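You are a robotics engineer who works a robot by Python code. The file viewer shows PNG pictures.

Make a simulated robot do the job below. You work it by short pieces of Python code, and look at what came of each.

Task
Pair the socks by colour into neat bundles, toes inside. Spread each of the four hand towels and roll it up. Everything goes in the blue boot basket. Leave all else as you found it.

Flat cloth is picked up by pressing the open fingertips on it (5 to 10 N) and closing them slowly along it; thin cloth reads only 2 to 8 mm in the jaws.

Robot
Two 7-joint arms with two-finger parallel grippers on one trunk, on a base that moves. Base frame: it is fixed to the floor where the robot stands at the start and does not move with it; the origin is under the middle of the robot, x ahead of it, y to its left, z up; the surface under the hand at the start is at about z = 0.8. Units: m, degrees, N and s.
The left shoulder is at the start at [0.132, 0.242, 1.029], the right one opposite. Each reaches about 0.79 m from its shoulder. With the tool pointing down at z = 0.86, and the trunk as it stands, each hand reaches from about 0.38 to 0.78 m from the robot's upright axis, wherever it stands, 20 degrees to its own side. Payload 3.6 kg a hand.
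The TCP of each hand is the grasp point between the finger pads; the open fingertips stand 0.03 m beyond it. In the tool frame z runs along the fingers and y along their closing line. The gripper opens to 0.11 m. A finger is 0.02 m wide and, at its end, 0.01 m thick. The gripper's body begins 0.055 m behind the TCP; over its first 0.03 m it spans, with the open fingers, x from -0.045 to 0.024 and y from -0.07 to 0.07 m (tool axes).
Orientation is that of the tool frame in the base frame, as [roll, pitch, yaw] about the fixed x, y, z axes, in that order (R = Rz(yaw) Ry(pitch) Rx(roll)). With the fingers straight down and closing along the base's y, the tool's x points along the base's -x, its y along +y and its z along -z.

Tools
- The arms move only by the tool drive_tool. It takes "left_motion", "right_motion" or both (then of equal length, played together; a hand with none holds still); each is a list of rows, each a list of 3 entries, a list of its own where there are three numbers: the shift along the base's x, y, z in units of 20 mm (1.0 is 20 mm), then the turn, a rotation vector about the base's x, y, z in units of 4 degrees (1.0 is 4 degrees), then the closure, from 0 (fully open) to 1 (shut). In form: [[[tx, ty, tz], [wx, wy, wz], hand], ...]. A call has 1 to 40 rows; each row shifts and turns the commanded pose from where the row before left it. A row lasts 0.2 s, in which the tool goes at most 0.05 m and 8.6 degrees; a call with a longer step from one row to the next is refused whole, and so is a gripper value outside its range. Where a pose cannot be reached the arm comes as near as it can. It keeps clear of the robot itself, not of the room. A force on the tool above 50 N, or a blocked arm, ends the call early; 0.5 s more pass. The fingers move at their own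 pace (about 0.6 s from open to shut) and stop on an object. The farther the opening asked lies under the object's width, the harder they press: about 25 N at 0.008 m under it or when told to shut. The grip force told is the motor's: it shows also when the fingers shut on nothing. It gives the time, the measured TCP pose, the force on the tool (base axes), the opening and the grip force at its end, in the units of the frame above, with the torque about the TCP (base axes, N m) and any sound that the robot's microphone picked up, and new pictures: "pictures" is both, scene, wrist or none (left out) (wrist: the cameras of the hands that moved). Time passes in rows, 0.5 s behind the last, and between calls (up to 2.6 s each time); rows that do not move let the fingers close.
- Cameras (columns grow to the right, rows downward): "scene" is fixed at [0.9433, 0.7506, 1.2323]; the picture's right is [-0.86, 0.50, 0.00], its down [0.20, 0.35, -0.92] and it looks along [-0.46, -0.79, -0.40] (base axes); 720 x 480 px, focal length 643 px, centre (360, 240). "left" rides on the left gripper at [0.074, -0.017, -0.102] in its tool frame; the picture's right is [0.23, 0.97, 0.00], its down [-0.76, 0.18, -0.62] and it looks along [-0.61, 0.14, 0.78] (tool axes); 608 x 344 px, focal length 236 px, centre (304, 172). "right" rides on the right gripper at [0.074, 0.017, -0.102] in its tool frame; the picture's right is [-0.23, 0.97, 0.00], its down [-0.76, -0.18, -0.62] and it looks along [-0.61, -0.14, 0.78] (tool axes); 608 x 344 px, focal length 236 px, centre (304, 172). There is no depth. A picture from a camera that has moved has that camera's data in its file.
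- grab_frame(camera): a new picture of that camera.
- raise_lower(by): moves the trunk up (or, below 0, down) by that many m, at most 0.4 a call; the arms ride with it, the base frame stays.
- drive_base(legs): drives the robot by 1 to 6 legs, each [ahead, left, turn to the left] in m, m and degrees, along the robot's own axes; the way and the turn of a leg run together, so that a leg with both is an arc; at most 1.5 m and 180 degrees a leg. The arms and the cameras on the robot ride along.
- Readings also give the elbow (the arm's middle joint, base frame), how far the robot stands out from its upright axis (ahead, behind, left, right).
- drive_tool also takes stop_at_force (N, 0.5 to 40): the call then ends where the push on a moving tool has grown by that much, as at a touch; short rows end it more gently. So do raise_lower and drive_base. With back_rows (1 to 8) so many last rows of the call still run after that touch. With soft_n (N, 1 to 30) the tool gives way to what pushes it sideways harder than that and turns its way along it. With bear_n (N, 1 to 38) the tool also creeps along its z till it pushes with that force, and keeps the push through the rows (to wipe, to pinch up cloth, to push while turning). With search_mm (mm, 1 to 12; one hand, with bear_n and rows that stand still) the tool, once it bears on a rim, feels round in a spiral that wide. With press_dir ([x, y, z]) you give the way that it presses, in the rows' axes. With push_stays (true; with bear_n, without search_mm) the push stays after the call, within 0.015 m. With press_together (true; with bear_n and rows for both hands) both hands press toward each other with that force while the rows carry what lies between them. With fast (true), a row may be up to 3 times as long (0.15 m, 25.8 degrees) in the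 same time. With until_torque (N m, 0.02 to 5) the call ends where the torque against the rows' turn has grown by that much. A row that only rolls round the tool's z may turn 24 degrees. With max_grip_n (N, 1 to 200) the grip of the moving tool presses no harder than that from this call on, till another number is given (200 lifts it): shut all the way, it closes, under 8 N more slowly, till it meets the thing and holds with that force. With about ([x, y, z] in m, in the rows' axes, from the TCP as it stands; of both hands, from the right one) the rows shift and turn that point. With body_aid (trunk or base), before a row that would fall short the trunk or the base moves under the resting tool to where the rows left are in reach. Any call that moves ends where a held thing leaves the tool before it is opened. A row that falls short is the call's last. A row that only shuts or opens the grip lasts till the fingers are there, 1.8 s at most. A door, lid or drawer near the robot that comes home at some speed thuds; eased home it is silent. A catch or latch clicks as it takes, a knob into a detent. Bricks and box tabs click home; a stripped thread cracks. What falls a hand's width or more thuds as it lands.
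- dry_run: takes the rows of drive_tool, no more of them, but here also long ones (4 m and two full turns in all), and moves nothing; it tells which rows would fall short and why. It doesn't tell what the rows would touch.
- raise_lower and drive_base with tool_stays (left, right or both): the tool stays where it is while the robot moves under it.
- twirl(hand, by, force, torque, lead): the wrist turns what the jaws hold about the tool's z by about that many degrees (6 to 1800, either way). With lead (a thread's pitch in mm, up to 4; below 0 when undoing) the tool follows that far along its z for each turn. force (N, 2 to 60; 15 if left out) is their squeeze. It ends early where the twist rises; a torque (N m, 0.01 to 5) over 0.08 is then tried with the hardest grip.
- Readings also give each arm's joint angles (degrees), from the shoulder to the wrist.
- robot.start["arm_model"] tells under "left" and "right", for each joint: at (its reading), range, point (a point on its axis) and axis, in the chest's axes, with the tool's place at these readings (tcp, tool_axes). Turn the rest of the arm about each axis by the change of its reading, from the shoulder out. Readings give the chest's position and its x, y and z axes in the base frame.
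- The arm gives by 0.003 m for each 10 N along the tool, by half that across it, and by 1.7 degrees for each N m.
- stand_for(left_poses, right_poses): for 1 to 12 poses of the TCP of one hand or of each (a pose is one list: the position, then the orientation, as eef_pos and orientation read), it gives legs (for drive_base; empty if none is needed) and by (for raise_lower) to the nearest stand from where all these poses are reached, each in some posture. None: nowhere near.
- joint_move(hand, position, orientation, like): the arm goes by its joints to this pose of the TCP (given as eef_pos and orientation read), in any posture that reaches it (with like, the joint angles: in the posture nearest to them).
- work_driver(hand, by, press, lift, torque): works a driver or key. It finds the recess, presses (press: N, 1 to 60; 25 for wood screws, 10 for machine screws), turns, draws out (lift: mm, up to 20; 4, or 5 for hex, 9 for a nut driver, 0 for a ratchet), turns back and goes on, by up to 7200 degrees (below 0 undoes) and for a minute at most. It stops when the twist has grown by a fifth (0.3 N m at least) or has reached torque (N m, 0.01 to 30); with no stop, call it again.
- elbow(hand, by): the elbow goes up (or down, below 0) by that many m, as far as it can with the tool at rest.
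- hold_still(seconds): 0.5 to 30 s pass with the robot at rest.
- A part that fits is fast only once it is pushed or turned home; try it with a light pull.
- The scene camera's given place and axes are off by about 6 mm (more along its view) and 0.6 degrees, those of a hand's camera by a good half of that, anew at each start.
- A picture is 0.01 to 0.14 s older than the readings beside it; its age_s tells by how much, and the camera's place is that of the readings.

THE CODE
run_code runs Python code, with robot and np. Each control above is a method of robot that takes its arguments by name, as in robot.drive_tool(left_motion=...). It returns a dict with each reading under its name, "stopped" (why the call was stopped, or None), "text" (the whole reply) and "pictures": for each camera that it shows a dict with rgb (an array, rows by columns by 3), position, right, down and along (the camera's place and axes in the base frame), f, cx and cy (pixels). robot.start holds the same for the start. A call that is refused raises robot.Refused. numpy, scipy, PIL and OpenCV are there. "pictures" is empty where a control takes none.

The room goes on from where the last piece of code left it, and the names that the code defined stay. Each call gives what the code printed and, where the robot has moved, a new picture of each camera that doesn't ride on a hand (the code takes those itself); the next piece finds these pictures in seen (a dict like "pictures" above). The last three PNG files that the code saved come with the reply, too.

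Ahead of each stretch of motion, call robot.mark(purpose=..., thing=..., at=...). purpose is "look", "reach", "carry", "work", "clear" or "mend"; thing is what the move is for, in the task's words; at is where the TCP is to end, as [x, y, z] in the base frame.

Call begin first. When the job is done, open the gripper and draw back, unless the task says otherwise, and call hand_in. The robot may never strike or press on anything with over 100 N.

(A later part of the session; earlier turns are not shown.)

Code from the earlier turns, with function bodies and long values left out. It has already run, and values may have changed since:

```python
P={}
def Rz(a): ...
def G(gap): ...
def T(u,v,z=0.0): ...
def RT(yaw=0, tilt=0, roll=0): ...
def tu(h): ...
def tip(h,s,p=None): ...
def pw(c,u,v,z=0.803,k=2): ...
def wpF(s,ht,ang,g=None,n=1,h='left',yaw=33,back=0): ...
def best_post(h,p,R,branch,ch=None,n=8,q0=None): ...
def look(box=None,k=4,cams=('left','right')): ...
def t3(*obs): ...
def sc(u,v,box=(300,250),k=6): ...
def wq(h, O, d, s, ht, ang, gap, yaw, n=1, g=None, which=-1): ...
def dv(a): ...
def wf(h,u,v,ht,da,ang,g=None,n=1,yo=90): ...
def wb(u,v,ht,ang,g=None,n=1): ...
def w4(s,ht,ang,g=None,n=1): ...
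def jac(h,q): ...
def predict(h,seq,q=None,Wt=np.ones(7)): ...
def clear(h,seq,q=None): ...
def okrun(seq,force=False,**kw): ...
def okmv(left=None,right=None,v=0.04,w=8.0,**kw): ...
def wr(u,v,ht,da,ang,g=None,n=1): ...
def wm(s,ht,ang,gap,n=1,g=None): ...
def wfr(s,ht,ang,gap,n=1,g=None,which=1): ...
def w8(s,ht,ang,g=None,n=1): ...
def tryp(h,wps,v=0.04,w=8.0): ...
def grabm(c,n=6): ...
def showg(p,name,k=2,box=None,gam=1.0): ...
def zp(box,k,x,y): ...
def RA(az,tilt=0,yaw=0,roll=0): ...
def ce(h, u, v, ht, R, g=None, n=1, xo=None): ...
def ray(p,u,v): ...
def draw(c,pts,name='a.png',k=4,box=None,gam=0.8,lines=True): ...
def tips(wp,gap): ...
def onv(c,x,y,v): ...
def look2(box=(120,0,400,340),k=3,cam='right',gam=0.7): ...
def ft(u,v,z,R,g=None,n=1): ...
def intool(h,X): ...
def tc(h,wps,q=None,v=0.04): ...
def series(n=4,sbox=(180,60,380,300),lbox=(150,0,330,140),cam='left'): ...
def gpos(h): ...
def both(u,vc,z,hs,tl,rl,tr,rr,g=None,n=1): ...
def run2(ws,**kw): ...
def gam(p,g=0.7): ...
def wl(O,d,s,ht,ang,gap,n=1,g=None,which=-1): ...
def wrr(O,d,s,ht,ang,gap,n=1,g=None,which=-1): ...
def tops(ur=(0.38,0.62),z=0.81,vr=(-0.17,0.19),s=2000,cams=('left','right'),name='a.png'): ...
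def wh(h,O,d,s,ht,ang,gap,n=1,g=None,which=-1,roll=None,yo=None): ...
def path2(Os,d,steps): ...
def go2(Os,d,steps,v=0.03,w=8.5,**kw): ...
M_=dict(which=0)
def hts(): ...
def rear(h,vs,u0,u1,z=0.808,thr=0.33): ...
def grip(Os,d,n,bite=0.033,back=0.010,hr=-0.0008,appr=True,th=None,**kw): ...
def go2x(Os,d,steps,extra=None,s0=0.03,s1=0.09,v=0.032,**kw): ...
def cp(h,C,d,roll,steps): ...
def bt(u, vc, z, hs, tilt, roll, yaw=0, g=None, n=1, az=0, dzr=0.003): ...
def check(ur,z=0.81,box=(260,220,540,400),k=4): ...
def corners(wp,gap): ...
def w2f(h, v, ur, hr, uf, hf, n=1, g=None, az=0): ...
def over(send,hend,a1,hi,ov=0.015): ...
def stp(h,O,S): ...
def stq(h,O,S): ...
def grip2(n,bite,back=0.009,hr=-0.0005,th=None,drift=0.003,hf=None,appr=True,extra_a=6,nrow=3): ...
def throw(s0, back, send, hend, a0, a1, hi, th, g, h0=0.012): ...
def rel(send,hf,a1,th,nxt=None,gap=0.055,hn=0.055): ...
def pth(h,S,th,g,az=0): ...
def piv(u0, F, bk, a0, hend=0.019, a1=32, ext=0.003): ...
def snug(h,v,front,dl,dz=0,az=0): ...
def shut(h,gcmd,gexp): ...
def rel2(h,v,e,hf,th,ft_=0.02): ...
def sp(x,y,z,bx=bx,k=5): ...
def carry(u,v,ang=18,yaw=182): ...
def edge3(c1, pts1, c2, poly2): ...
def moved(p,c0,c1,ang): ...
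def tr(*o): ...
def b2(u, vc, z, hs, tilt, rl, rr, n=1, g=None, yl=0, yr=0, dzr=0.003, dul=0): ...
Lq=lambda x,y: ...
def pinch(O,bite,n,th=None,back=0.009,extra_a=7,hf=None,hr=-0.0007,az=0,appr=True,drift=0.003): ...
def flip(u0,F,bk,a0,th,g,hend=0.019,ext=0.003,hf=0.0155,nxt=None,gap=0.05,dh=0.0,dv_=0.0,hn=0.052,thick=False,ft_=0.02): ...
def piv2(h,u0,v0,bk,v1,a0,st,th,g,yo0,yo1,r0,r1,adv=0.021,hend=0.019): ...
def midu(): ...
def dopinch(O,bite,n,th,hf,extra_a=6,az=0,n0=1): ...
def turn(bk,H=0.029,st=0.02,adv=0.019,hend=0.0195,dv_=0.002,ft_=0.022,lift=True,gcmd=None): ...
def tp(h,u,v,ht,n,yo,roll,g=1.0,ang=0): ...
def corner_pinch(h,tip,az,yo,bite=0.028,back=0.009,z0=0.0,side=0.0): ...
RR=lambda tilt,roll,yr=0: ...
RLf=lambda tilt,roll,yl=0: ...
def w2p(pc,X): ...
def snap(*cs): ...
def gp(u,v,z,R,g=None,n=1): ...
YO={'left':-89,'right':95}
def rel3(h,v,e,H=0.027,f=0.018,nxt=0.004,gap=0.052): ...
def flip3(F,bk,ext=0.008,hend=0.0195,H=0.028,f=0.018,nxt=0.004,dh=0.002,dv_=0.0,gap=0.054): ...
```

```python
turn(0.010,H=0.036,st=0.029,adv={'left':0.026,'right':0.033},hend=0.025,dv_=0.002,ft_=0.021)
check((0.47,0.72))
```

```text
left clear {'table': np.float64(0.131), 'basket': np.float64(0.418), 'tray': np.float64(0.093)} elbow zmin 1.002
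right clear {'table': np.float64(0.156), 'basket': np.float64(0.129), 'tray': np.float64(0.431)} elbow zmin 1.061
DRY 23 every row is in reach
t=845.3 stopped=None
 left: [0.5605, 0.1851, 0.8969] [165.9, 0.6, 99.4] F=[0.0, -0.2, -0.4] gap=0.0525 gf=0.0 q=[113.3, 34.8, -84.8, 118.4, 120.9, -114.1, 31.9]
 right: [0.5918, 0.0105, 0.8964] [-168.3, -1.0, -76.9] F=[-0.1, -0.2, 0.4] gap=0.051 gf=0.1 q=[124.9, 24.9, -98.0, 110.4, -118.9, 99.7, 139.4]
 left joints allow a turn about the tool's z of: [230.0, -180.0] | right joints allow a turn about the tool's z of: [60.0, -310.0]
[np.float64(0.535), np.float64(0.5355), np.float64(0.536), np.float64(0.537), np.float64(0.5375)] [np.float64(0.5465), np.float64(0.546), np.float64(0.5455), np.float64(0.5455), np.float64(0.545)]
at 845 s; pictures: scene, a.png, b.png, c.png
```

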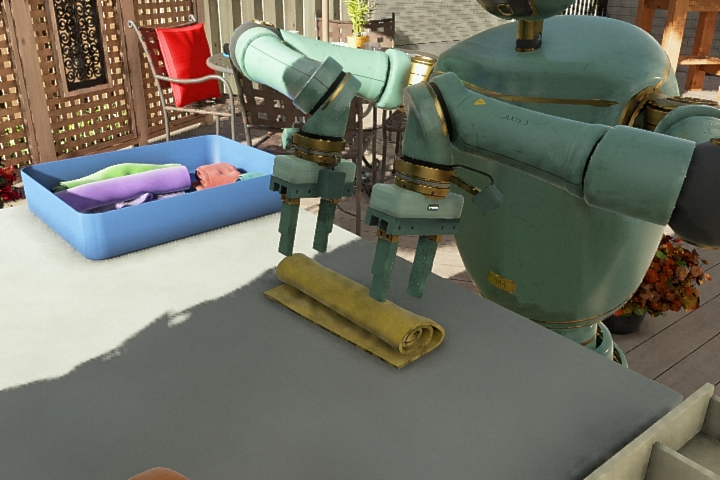

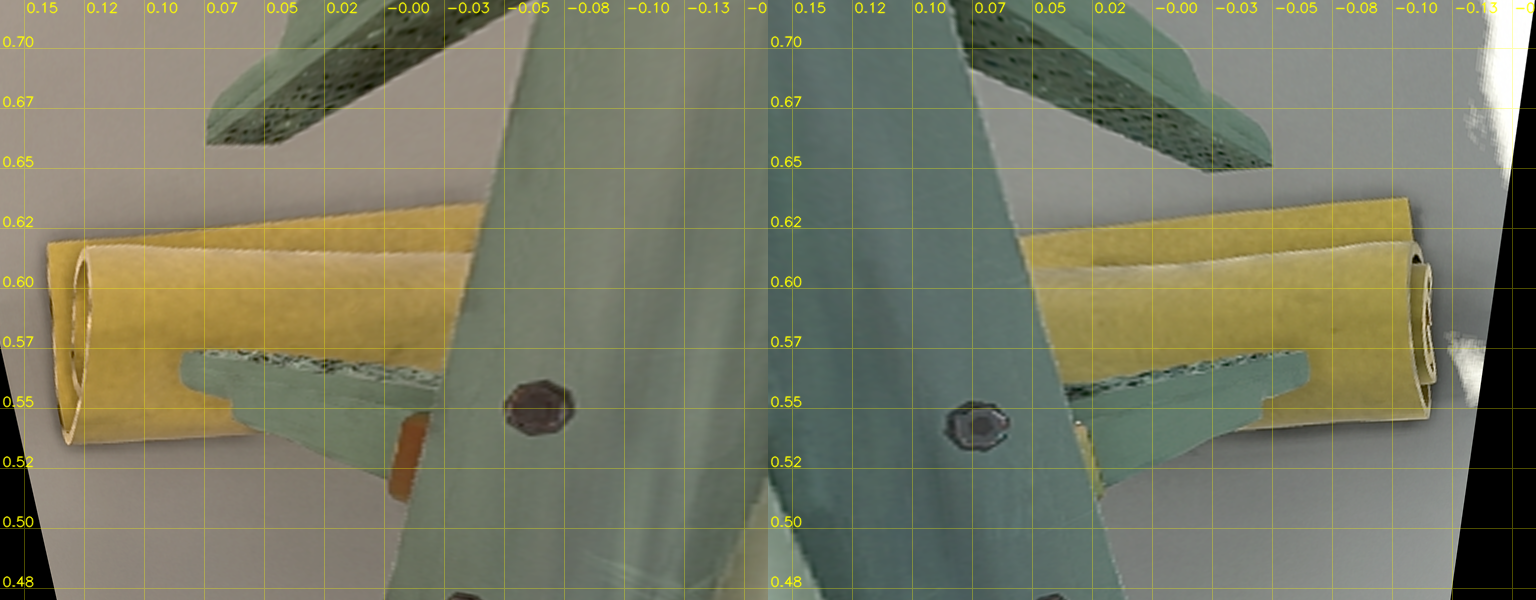

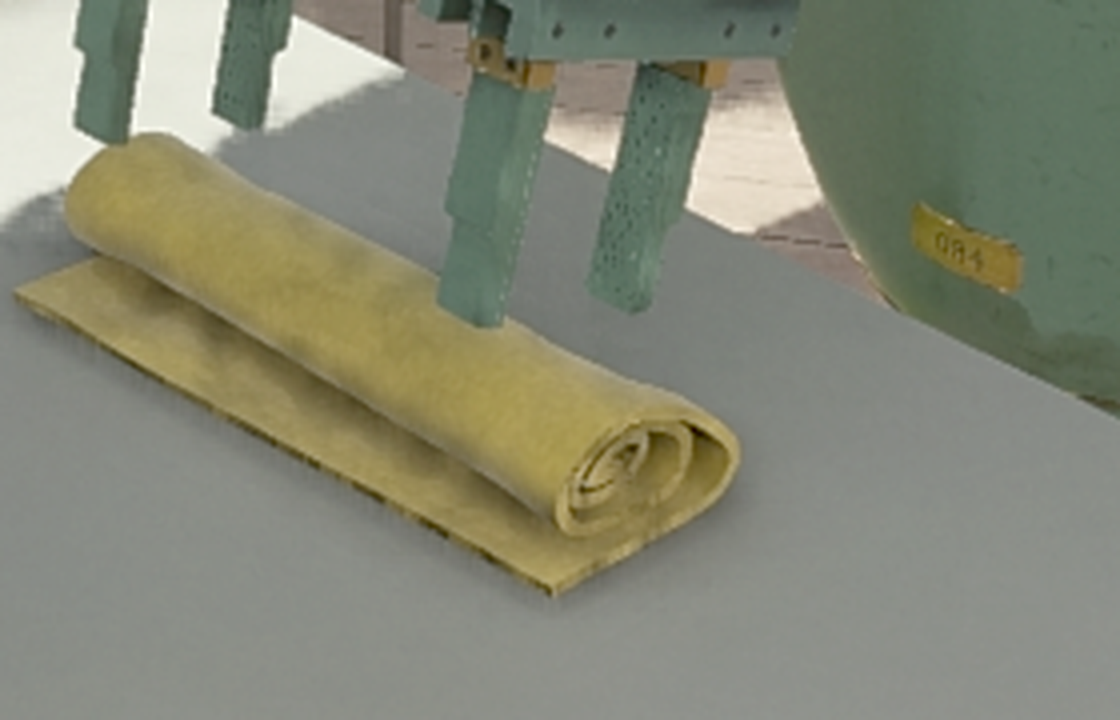

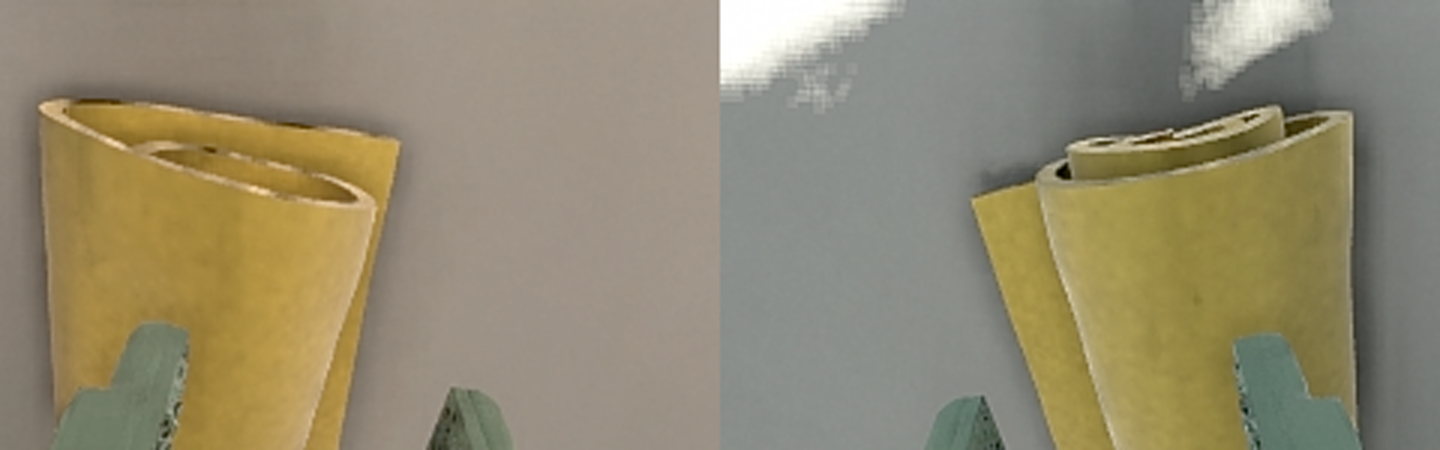

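```python
VV={'left':0.094,'right':-0.078}
print(dopinch({'left':0.536,'right':0.5455},{'left':0.060,'right':0.054},7,0.021,0.018,n0=2))
check((0.50,0.70))
```

```text
left clear {'table': np.float64(0.154), 'basket': np.float64(0.425), 'tray': np.float64(0.094)} elbow zmin 1.014
right clear {'table': np.float64(0.16), 'basket': np.float64(0.13), 'tray': np.float64(0.43)} elbow zmin 1.08
DRY 12 every row is in reach
t=849.0 stopped=None
 left: [0.5504, 0.1774, 0.845] [157.8, 0.1, 99.9] F=[-1.6, -1.3, 5.2] gap=0.0183 gf=15.2 q=[105.9, 34.3, -88.1, 126.2, 103.5, -113.3, 39.9]
 right: [0.5789, 0.0091, 0.847] [-156.6, -2.2, -76.4] F=[-1.3, 0.6, 4.0] gap=0.0178 gf=14.6 q=[122.2, 24.7, -104.6, 121.8, -136.2, 94.6, 155.8]
 left joints allow a turn about the tool's z of: [230.0, -130.0] | right joints allow a turn about the tool's z of: [40.0, -350.0]
left rear [0.5736 0.0931 0.0128] front [0.5905 0.0935 0.0197]
right rear [ 0.5776 -0.0784  0.012 ] front [ 0.5938 -0.0767  0.019 ]
[0.0183, 0.0178]
[np.float64(0.562), np.float64(0.5605), np.float64(0.57), np.float64(0.5805), np.float64(0.5825)] [np.float64(0.592), np.float64(0.5735), np.float64(0.5745), np.float64(0.5755), np.float64(0.581)]
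at 849 s; pictures: scene, a.png, b.png, c.png
```

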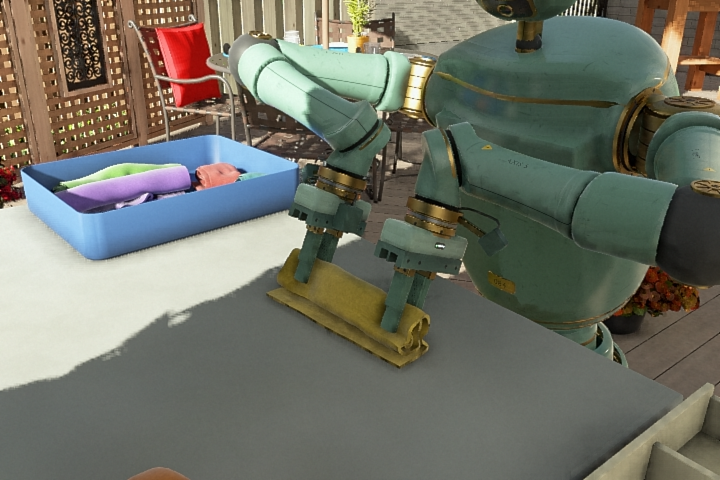

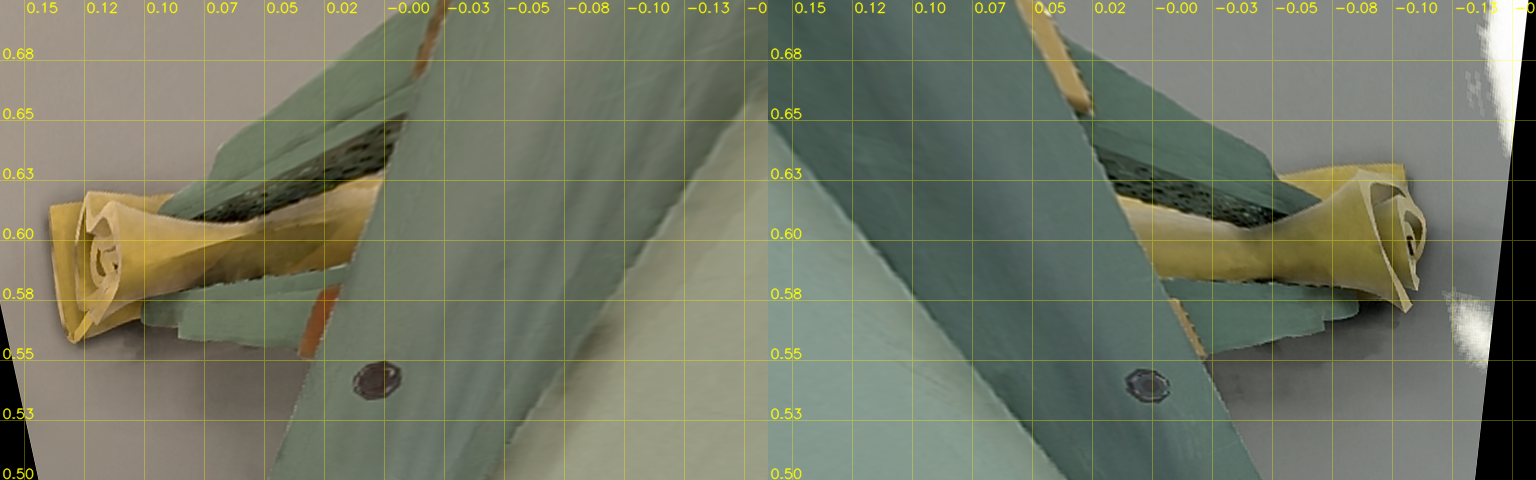

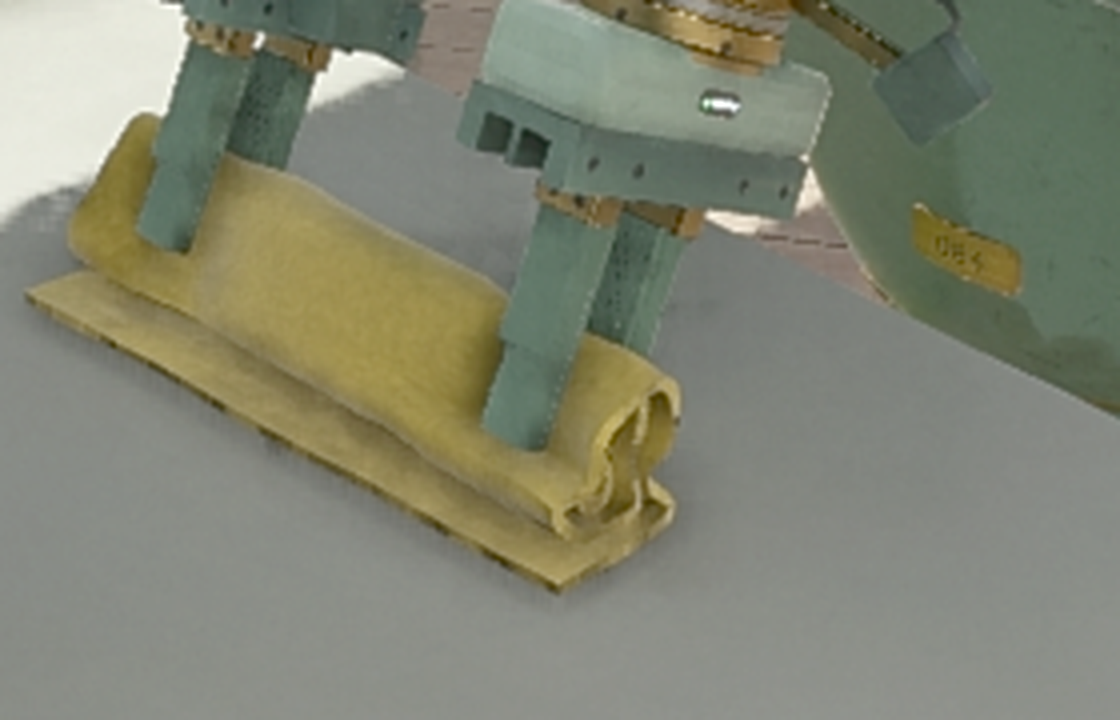

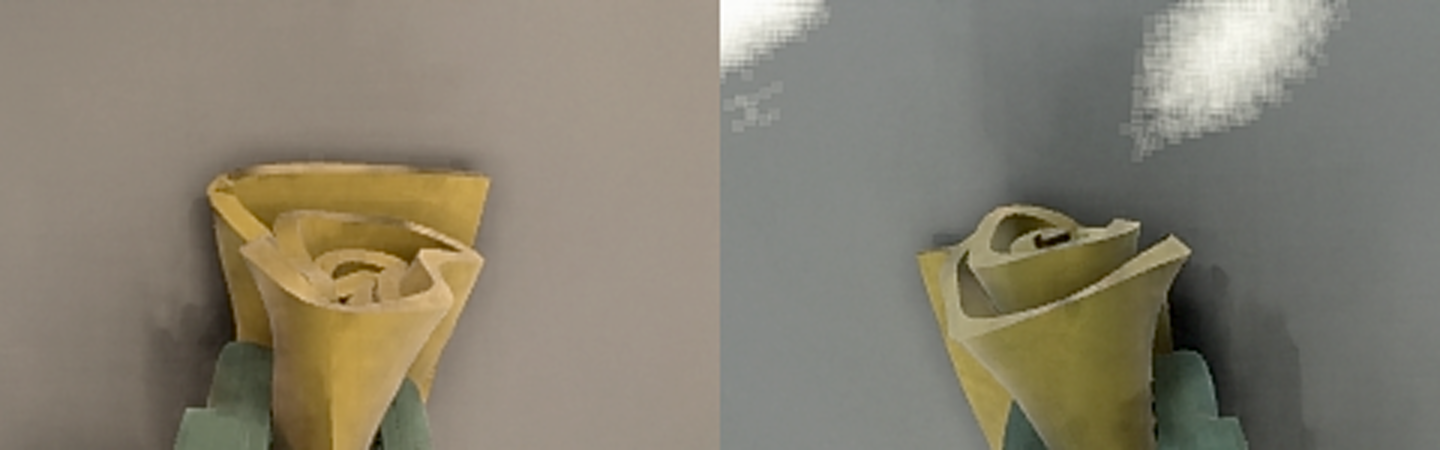

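```python
turn(0.018,H=0.037,st=0.026,adv={'left':0.017,'right':0.023},hend=0.026,dv_=0.002,ft_=0.014)
check((0.50,0.70))
```

```text
left clear {'table': np.float64(0.131), 'basket': np.float64(0.419), 'tray': np.float64(0.096)} elbow zmin 1.01
right clear {'table': np.float64(0.157), 'basket': np.float64(0.133), 'tray': np.float64(0.427)} elbow zmin 1.065
DRY 23 left hand would fall short: row 9 (row 9: joint 5 at its end (1 is at the shoulder); short by 0.004 m and 3.0 degrees; another posture of the arm reaches the last pose; with body_aid the robot looks for a place from which the rows are in reach)
NOT RUN
[np.float64(0.562), np.float64(0.5605), np.float64(0.573), np.float64(0.5805), np.float64(0.5825)] [np.float64(0.592), np.float64(0.5735), np.float64(0.574), np.float64(0.5755), np.float64(0.581)]
at 849 s; pictures: scene, a.png, b.png, c.png
```

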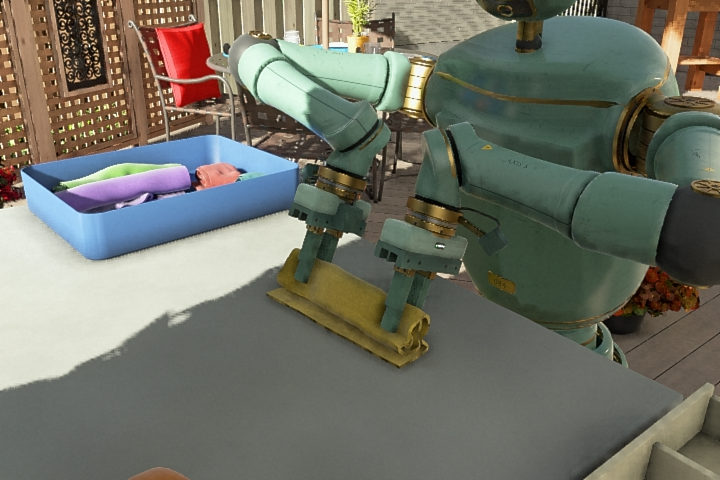

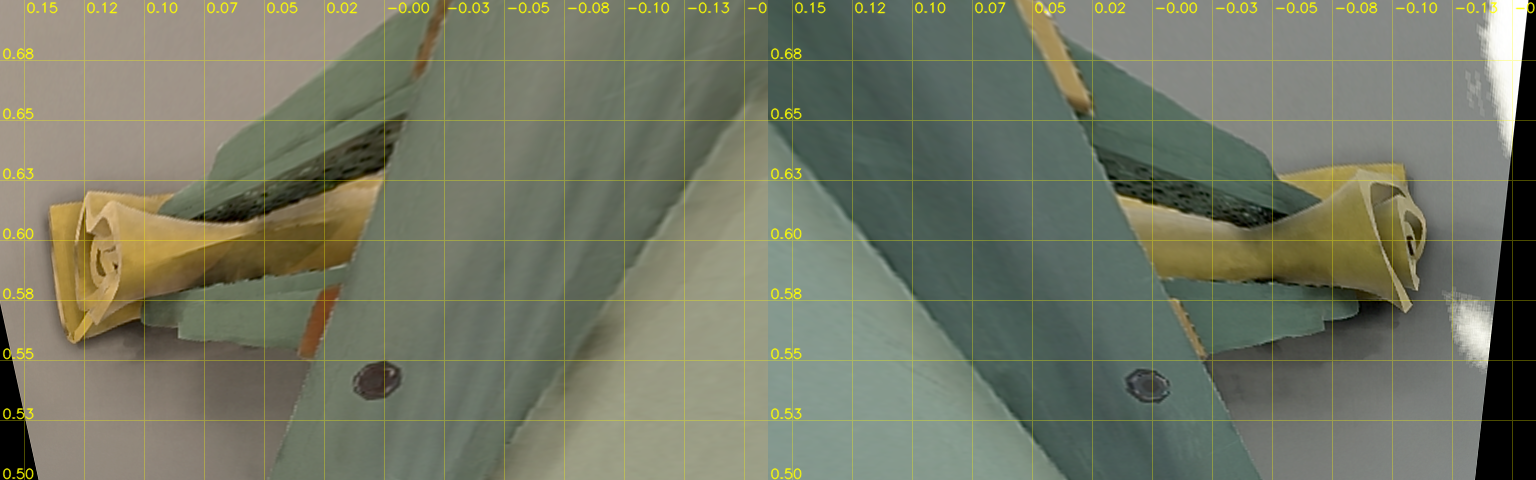

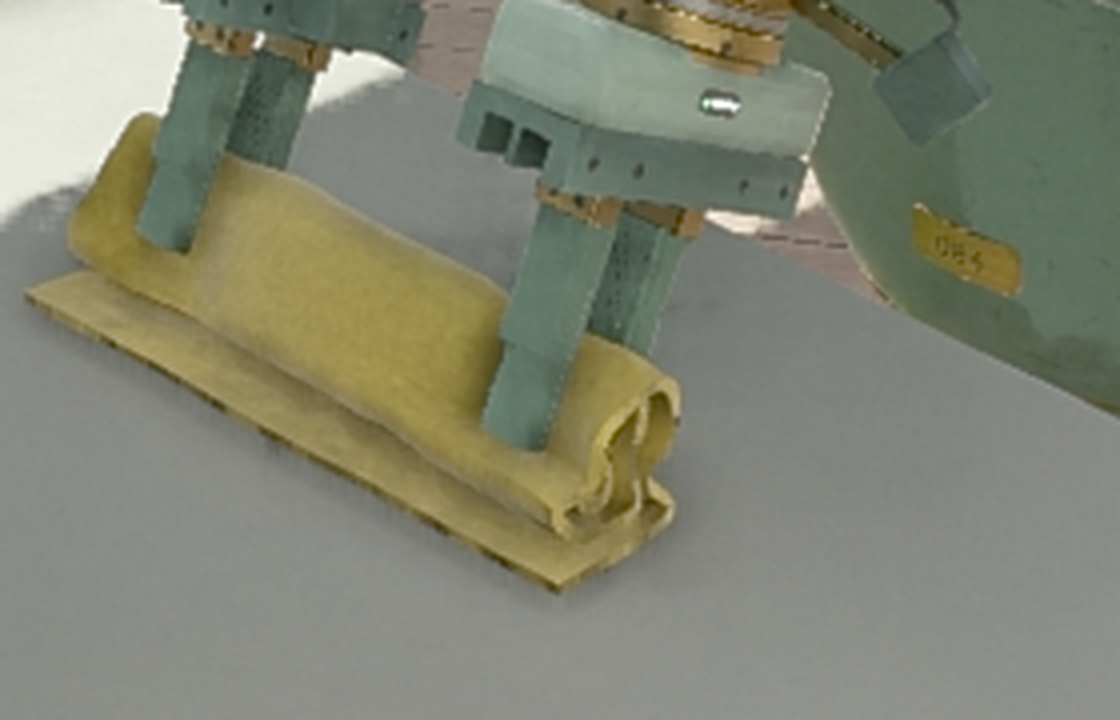

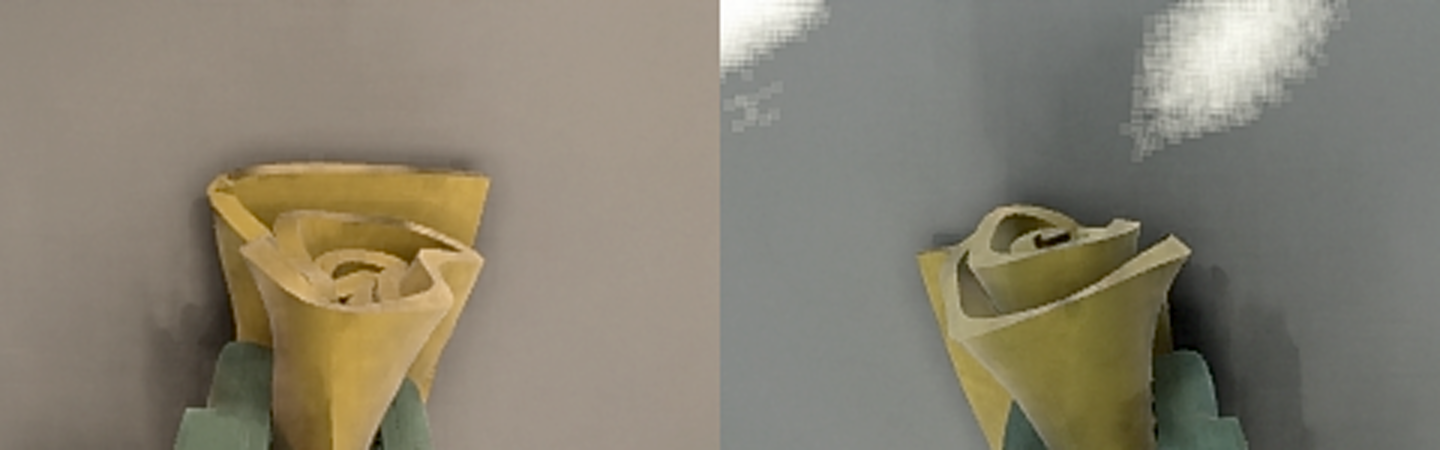

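```python
def pturn(bk,adv,a1=24,H=0.036,hi=0.036,hend=0.026,f=0.012,dv_=0.001):
    M=midu(); W={}; D=lambda x,h: x[h] if isinstance(x,dict) else x
    for h,(u0,v0,a0,th) in M.items():
        b=u0-D(bk,h); e=b+D(adv,h); A=a1-a0; v=v0+dv_
        S=[(u0-0.5*(u0-b),0.021,a0+0.25*A,2),(b,hi-0.002,a0+0.62*A,2),(b+0.3*(e-b),hi,a0+0.92*A,2),(e,hend,a1,3)]
        W[h]=pth(h,[(u,v0+dv_*(i+1)/4,ht,a,YO[h],n) for i,(u,ht,a,n) in enumerate(S)],th,G(max(th-0.009,0.002)))
        W[h]+=[w2f(h,v,e-0.007,H-0.005,e+0.036,0.012,2),w2f(h,v,e+f-0.006,H,e+0.058,0.012,2),w2f(h,v,e+f,H+0.016,e+f+0.058,H+0.004,2)]
        W[h]+=path2({h:(0,v)},dv(0),[(e+0.016,H+0.032,-5,0.07,2,M_)])[h]
    return okmv(left=W['left'],right=W['right'],v=0.03,w=8.5)
r=pturn(0.018,{'left':0.019,'right':0.025})
if r: check((0.50,0.70))
```

```text
left clear {'table': np.float64(0.159), 'basket': np.float64(0.428), 'tray': np.float64(0.099)} elbow zmin 1.019
right clear {'table': np.float64(0.171), 'basket': np.float64(0.134), 'tray': np.float64(0.432)} elbow zmin 1.071
DRY 18 every row is in reach
t=853.2 stopped=None
 left: [0.5769, 0.1829, 0.8964] [175.3, 0.0, 99.5] F=[0.0, -0.4, 0.0] gap=0.0699 gf=0.1 q=[113.7, 31.3, -85.3, 107.1, 130.6, -116.3, 25.9]
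 right: [0.6132, 0.0153, 0.9011] [-175.0, -0.7, -76.9] F=[-0.5, 0.1, 0.4] gap=0.0701 gf=0.1 q=[125.5, 22.3, -99.3, 99.7, -111.2, 101.0, 129.9]
 left joints allow a turn about the tool's z of: [230.0, -190.0] | right joints allow a turn about the tool's z of: [70.0, -300.0]
[np.float64(0.57), np.float64(0.5705), np.float64(0.57), np.float64(0.5695), np.float64(0.569)] [np.float64(0.5825), np.float64(0.576), np.float64(0.575), np.float64(0.5745), np.float64(0.574)]
at 853 s; pictures: scene, a.png, b.png, c.png
```

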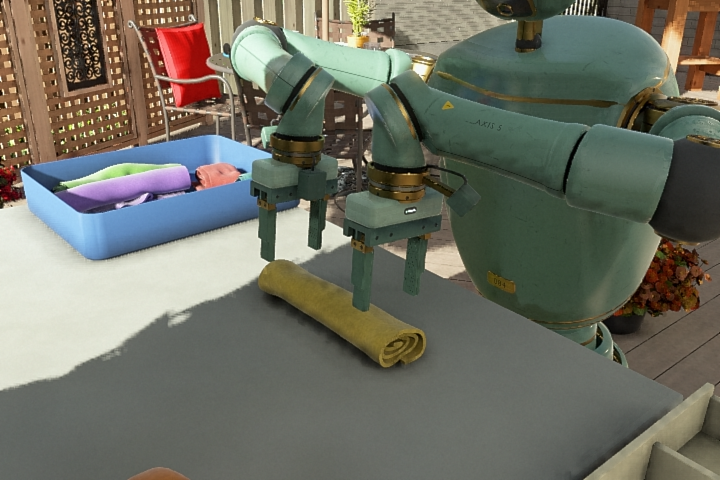

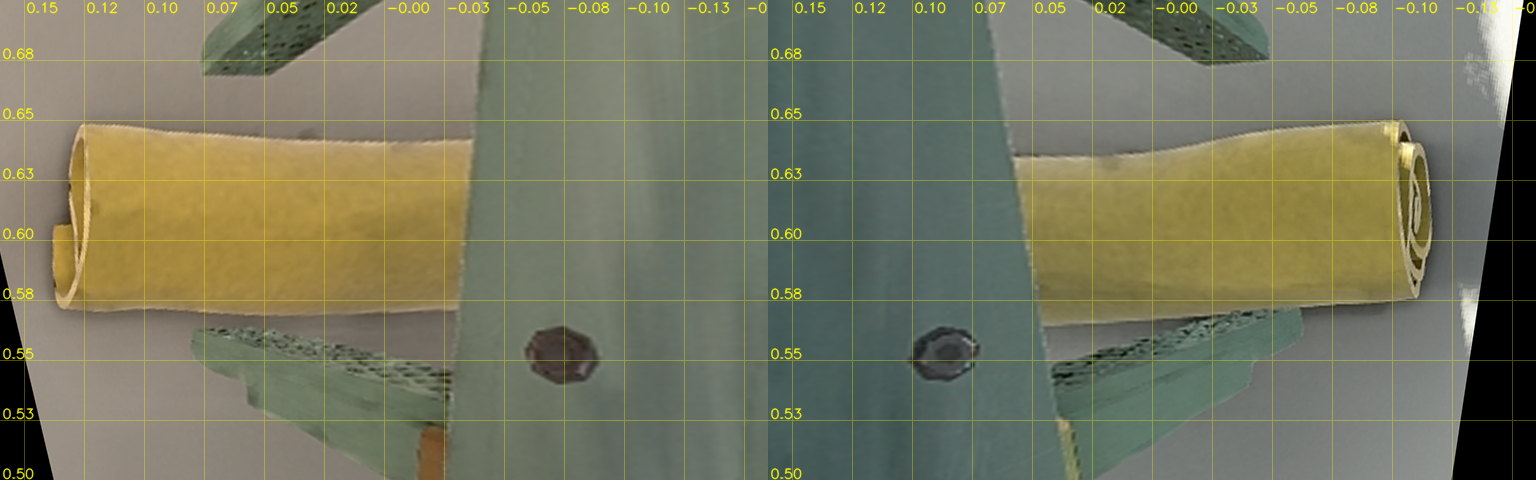

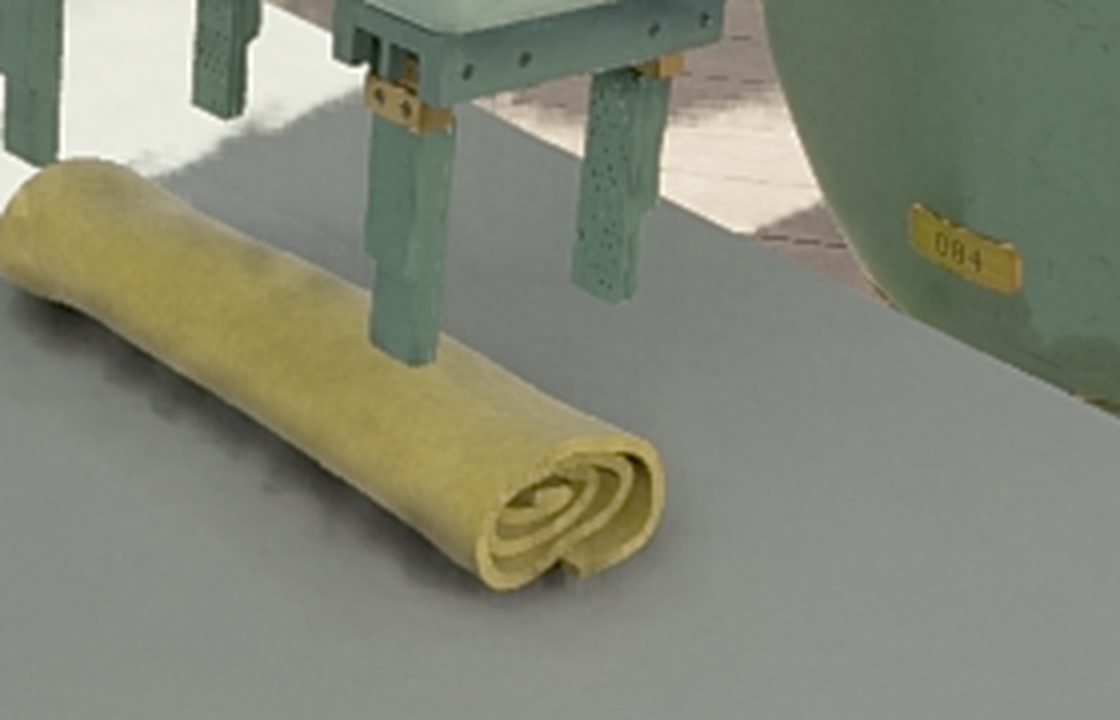

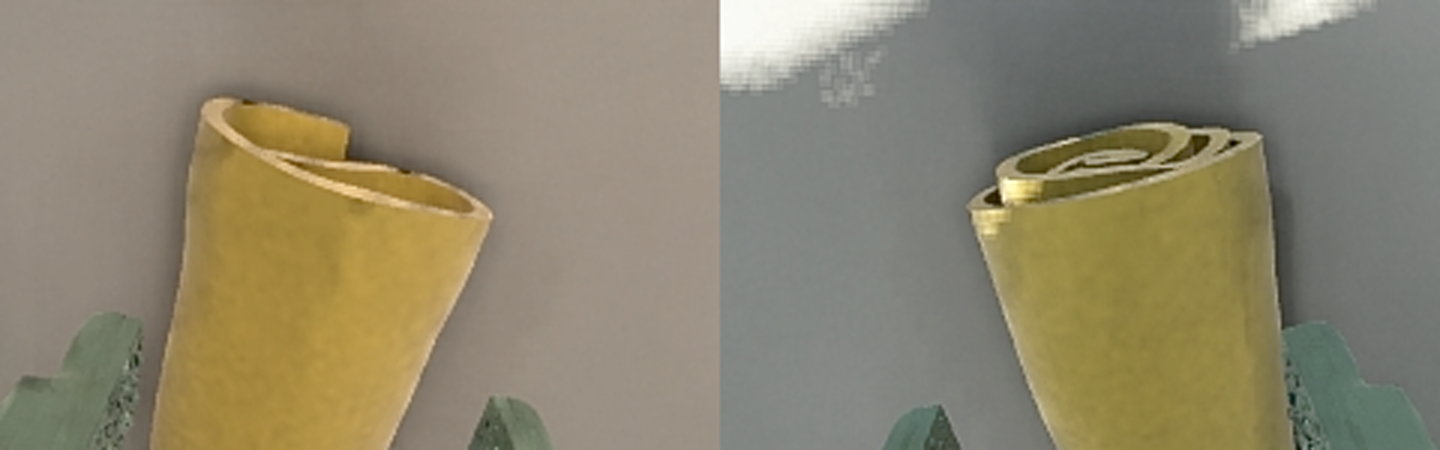

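```python
Rp=RT(91.5,0,0)
L=[ft(0.66,0.17,0.925,RT(-115,12,0),G(0.07),3),ft(0.76,0.235,0.96,RT(-150,28,0),G(0.07),3),ft(0.825,0.255,0.985,RT(-180,38,0),G(0.07),4),ft(0.825,0.255,0.985,RT(-180,38,0),G(0.07),3),ft(0.825,0.255,0.985,RT(-180,38,0),G(0.07),2)]
Rr=[ft(0.602,-0.04,0.874,RT(93,2,0),G(0.086),3),ft(0.602,0.009,0.858,Rp,G(0.092),3),ft(0.602,0.009,0.8056,Rp,G(0.092),4),ft(0.602,0.009,0.8056,Rp,G(0.034),3),ft(0.602,0.009,0.8056,Rp,G(0.021),2)]
robot.mark(purpose='reach',thing='rolled yellow towel',at=Rr[-1][0].round(3).tolist())
r=okmv(left=L,right=Rr,v=0.045,w=8.5)
if r:
    snap('left','right','scene'); showg(P['left'],'l.png',2,None,0.8); showg(P['right'],'r.png',2,None,0.8); showg(P['scene'],'s.png',4,(220,220,500,400),0.7)
```

```text
left clear {'table': np.float64(0.141), 'basket': np.float64(0.472), 'tray': np.float64(0.081)} elbow zmin 1.001
right clear {'table': np.float64(0.166), 'basket': np.float64(0.145), 'tray': np.float64(0.351)} elbow zmin 1.064
DRY 18 every row is in reach
t=858.4 stopped=None
 left: [0.7593, 0.3725, 1.0084] [-179.7, -37.9, 8.4] F=[-0.2, -0.4, -0.7] gap=0.0699 gf=0.0 q=[99.1, 32.6, -46.7, 78.5, 87.2, -113.8, -112.8]
 right: [0.5932, 0.0984, 0.8368] [179.8, 0.1, -79.6] F=[0.4, 0.3, 2.8] gap=0.0237 gf=8.9 q=[116.3, 7.1, -99.8, 86.7, -111.5, 98.2, 136.1]
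 left joints allow a turn about the tool's z of: [60.0, -280.0] | right joints allow a turn about the tool's z of: [60.0, -310.0]
at 858 s; pictures: scene, l.png, r.png, s.png
```

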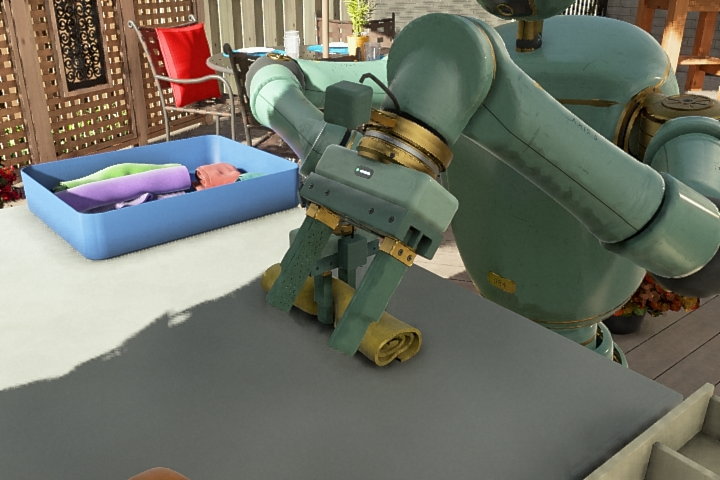

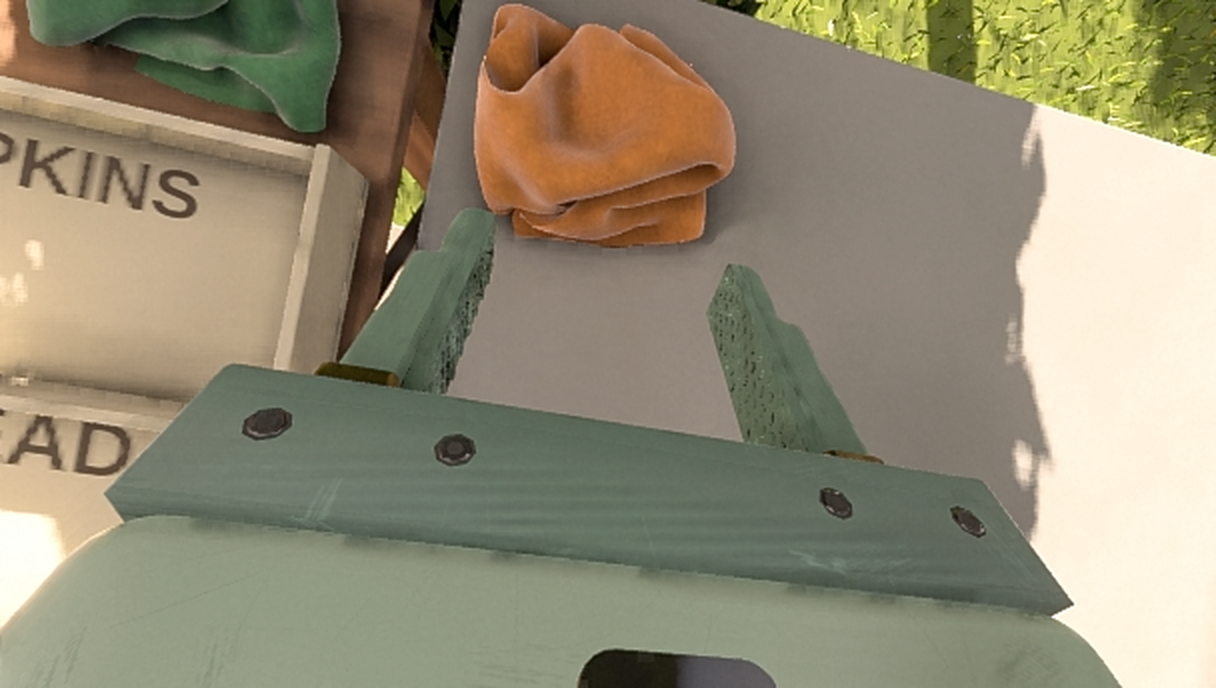

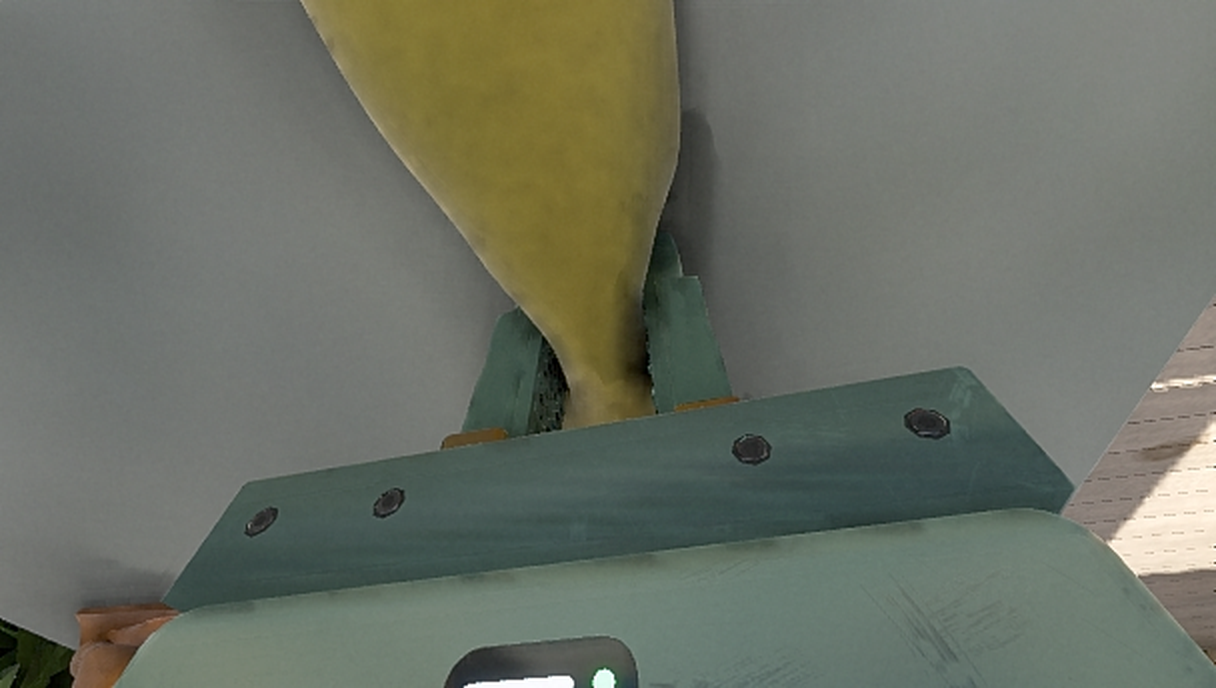

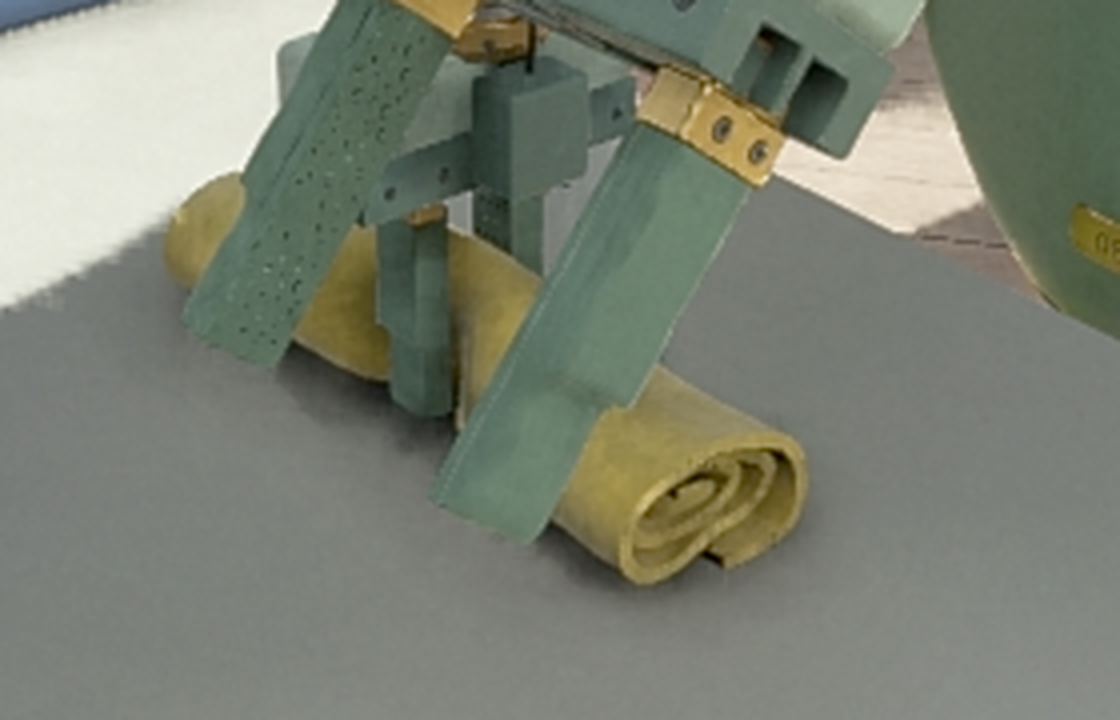

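```python
g=G(0.019); lane=-0.522
Rr=[ft(0.601,0.006,0.87,Rp,g,3),ft(0.59,-0.07,0.94,RT(109,0,0),g,3),ft(0.597,-0.20,0.97,RT(127,0,0),g,4),ft(0.63,-0.36,0.972,Rz(65)*RT(90,-4,0),g,4),ft(0.66,lane+0.075,0.945,Rz(88)*RT(90,-8,0),g,4)]
robot.mark(purpose='carry',thing='rolled yellow towel to the basket',at=T(0.655,lane,0.843).round(3).tolist())
r=okmv(right=Rr,v=0.045,w=8.5)
if r:
    snap('right','scene'); showg(P['right'],'r.png',2,None,0.8); showg(P['scene'],'s.png',4,(0,40,340,280),0.8)
```

```text
right clear {'table': np.float64(0.188), 'basket': np.float64(0.151), 'tray': np.float64(0.362)} elbow zmin 1.077
DRY 18 every row is in reach
t=862.6 stopped=None
 right: [0.7186, -0.34, 0.9732] [172.3, -0.1, 6.5] F=[-0.6, 0.1, -0.3] gap=0.0214 gf=6.8 q=[146.8, 51.7, -125.6, 77.7, -112.6, 114.9, -17.8]
 right joints allow a turn about the tool's z of: [210.0, -150.0]
at 863 s; pictures: scene, r.png, s.png
```

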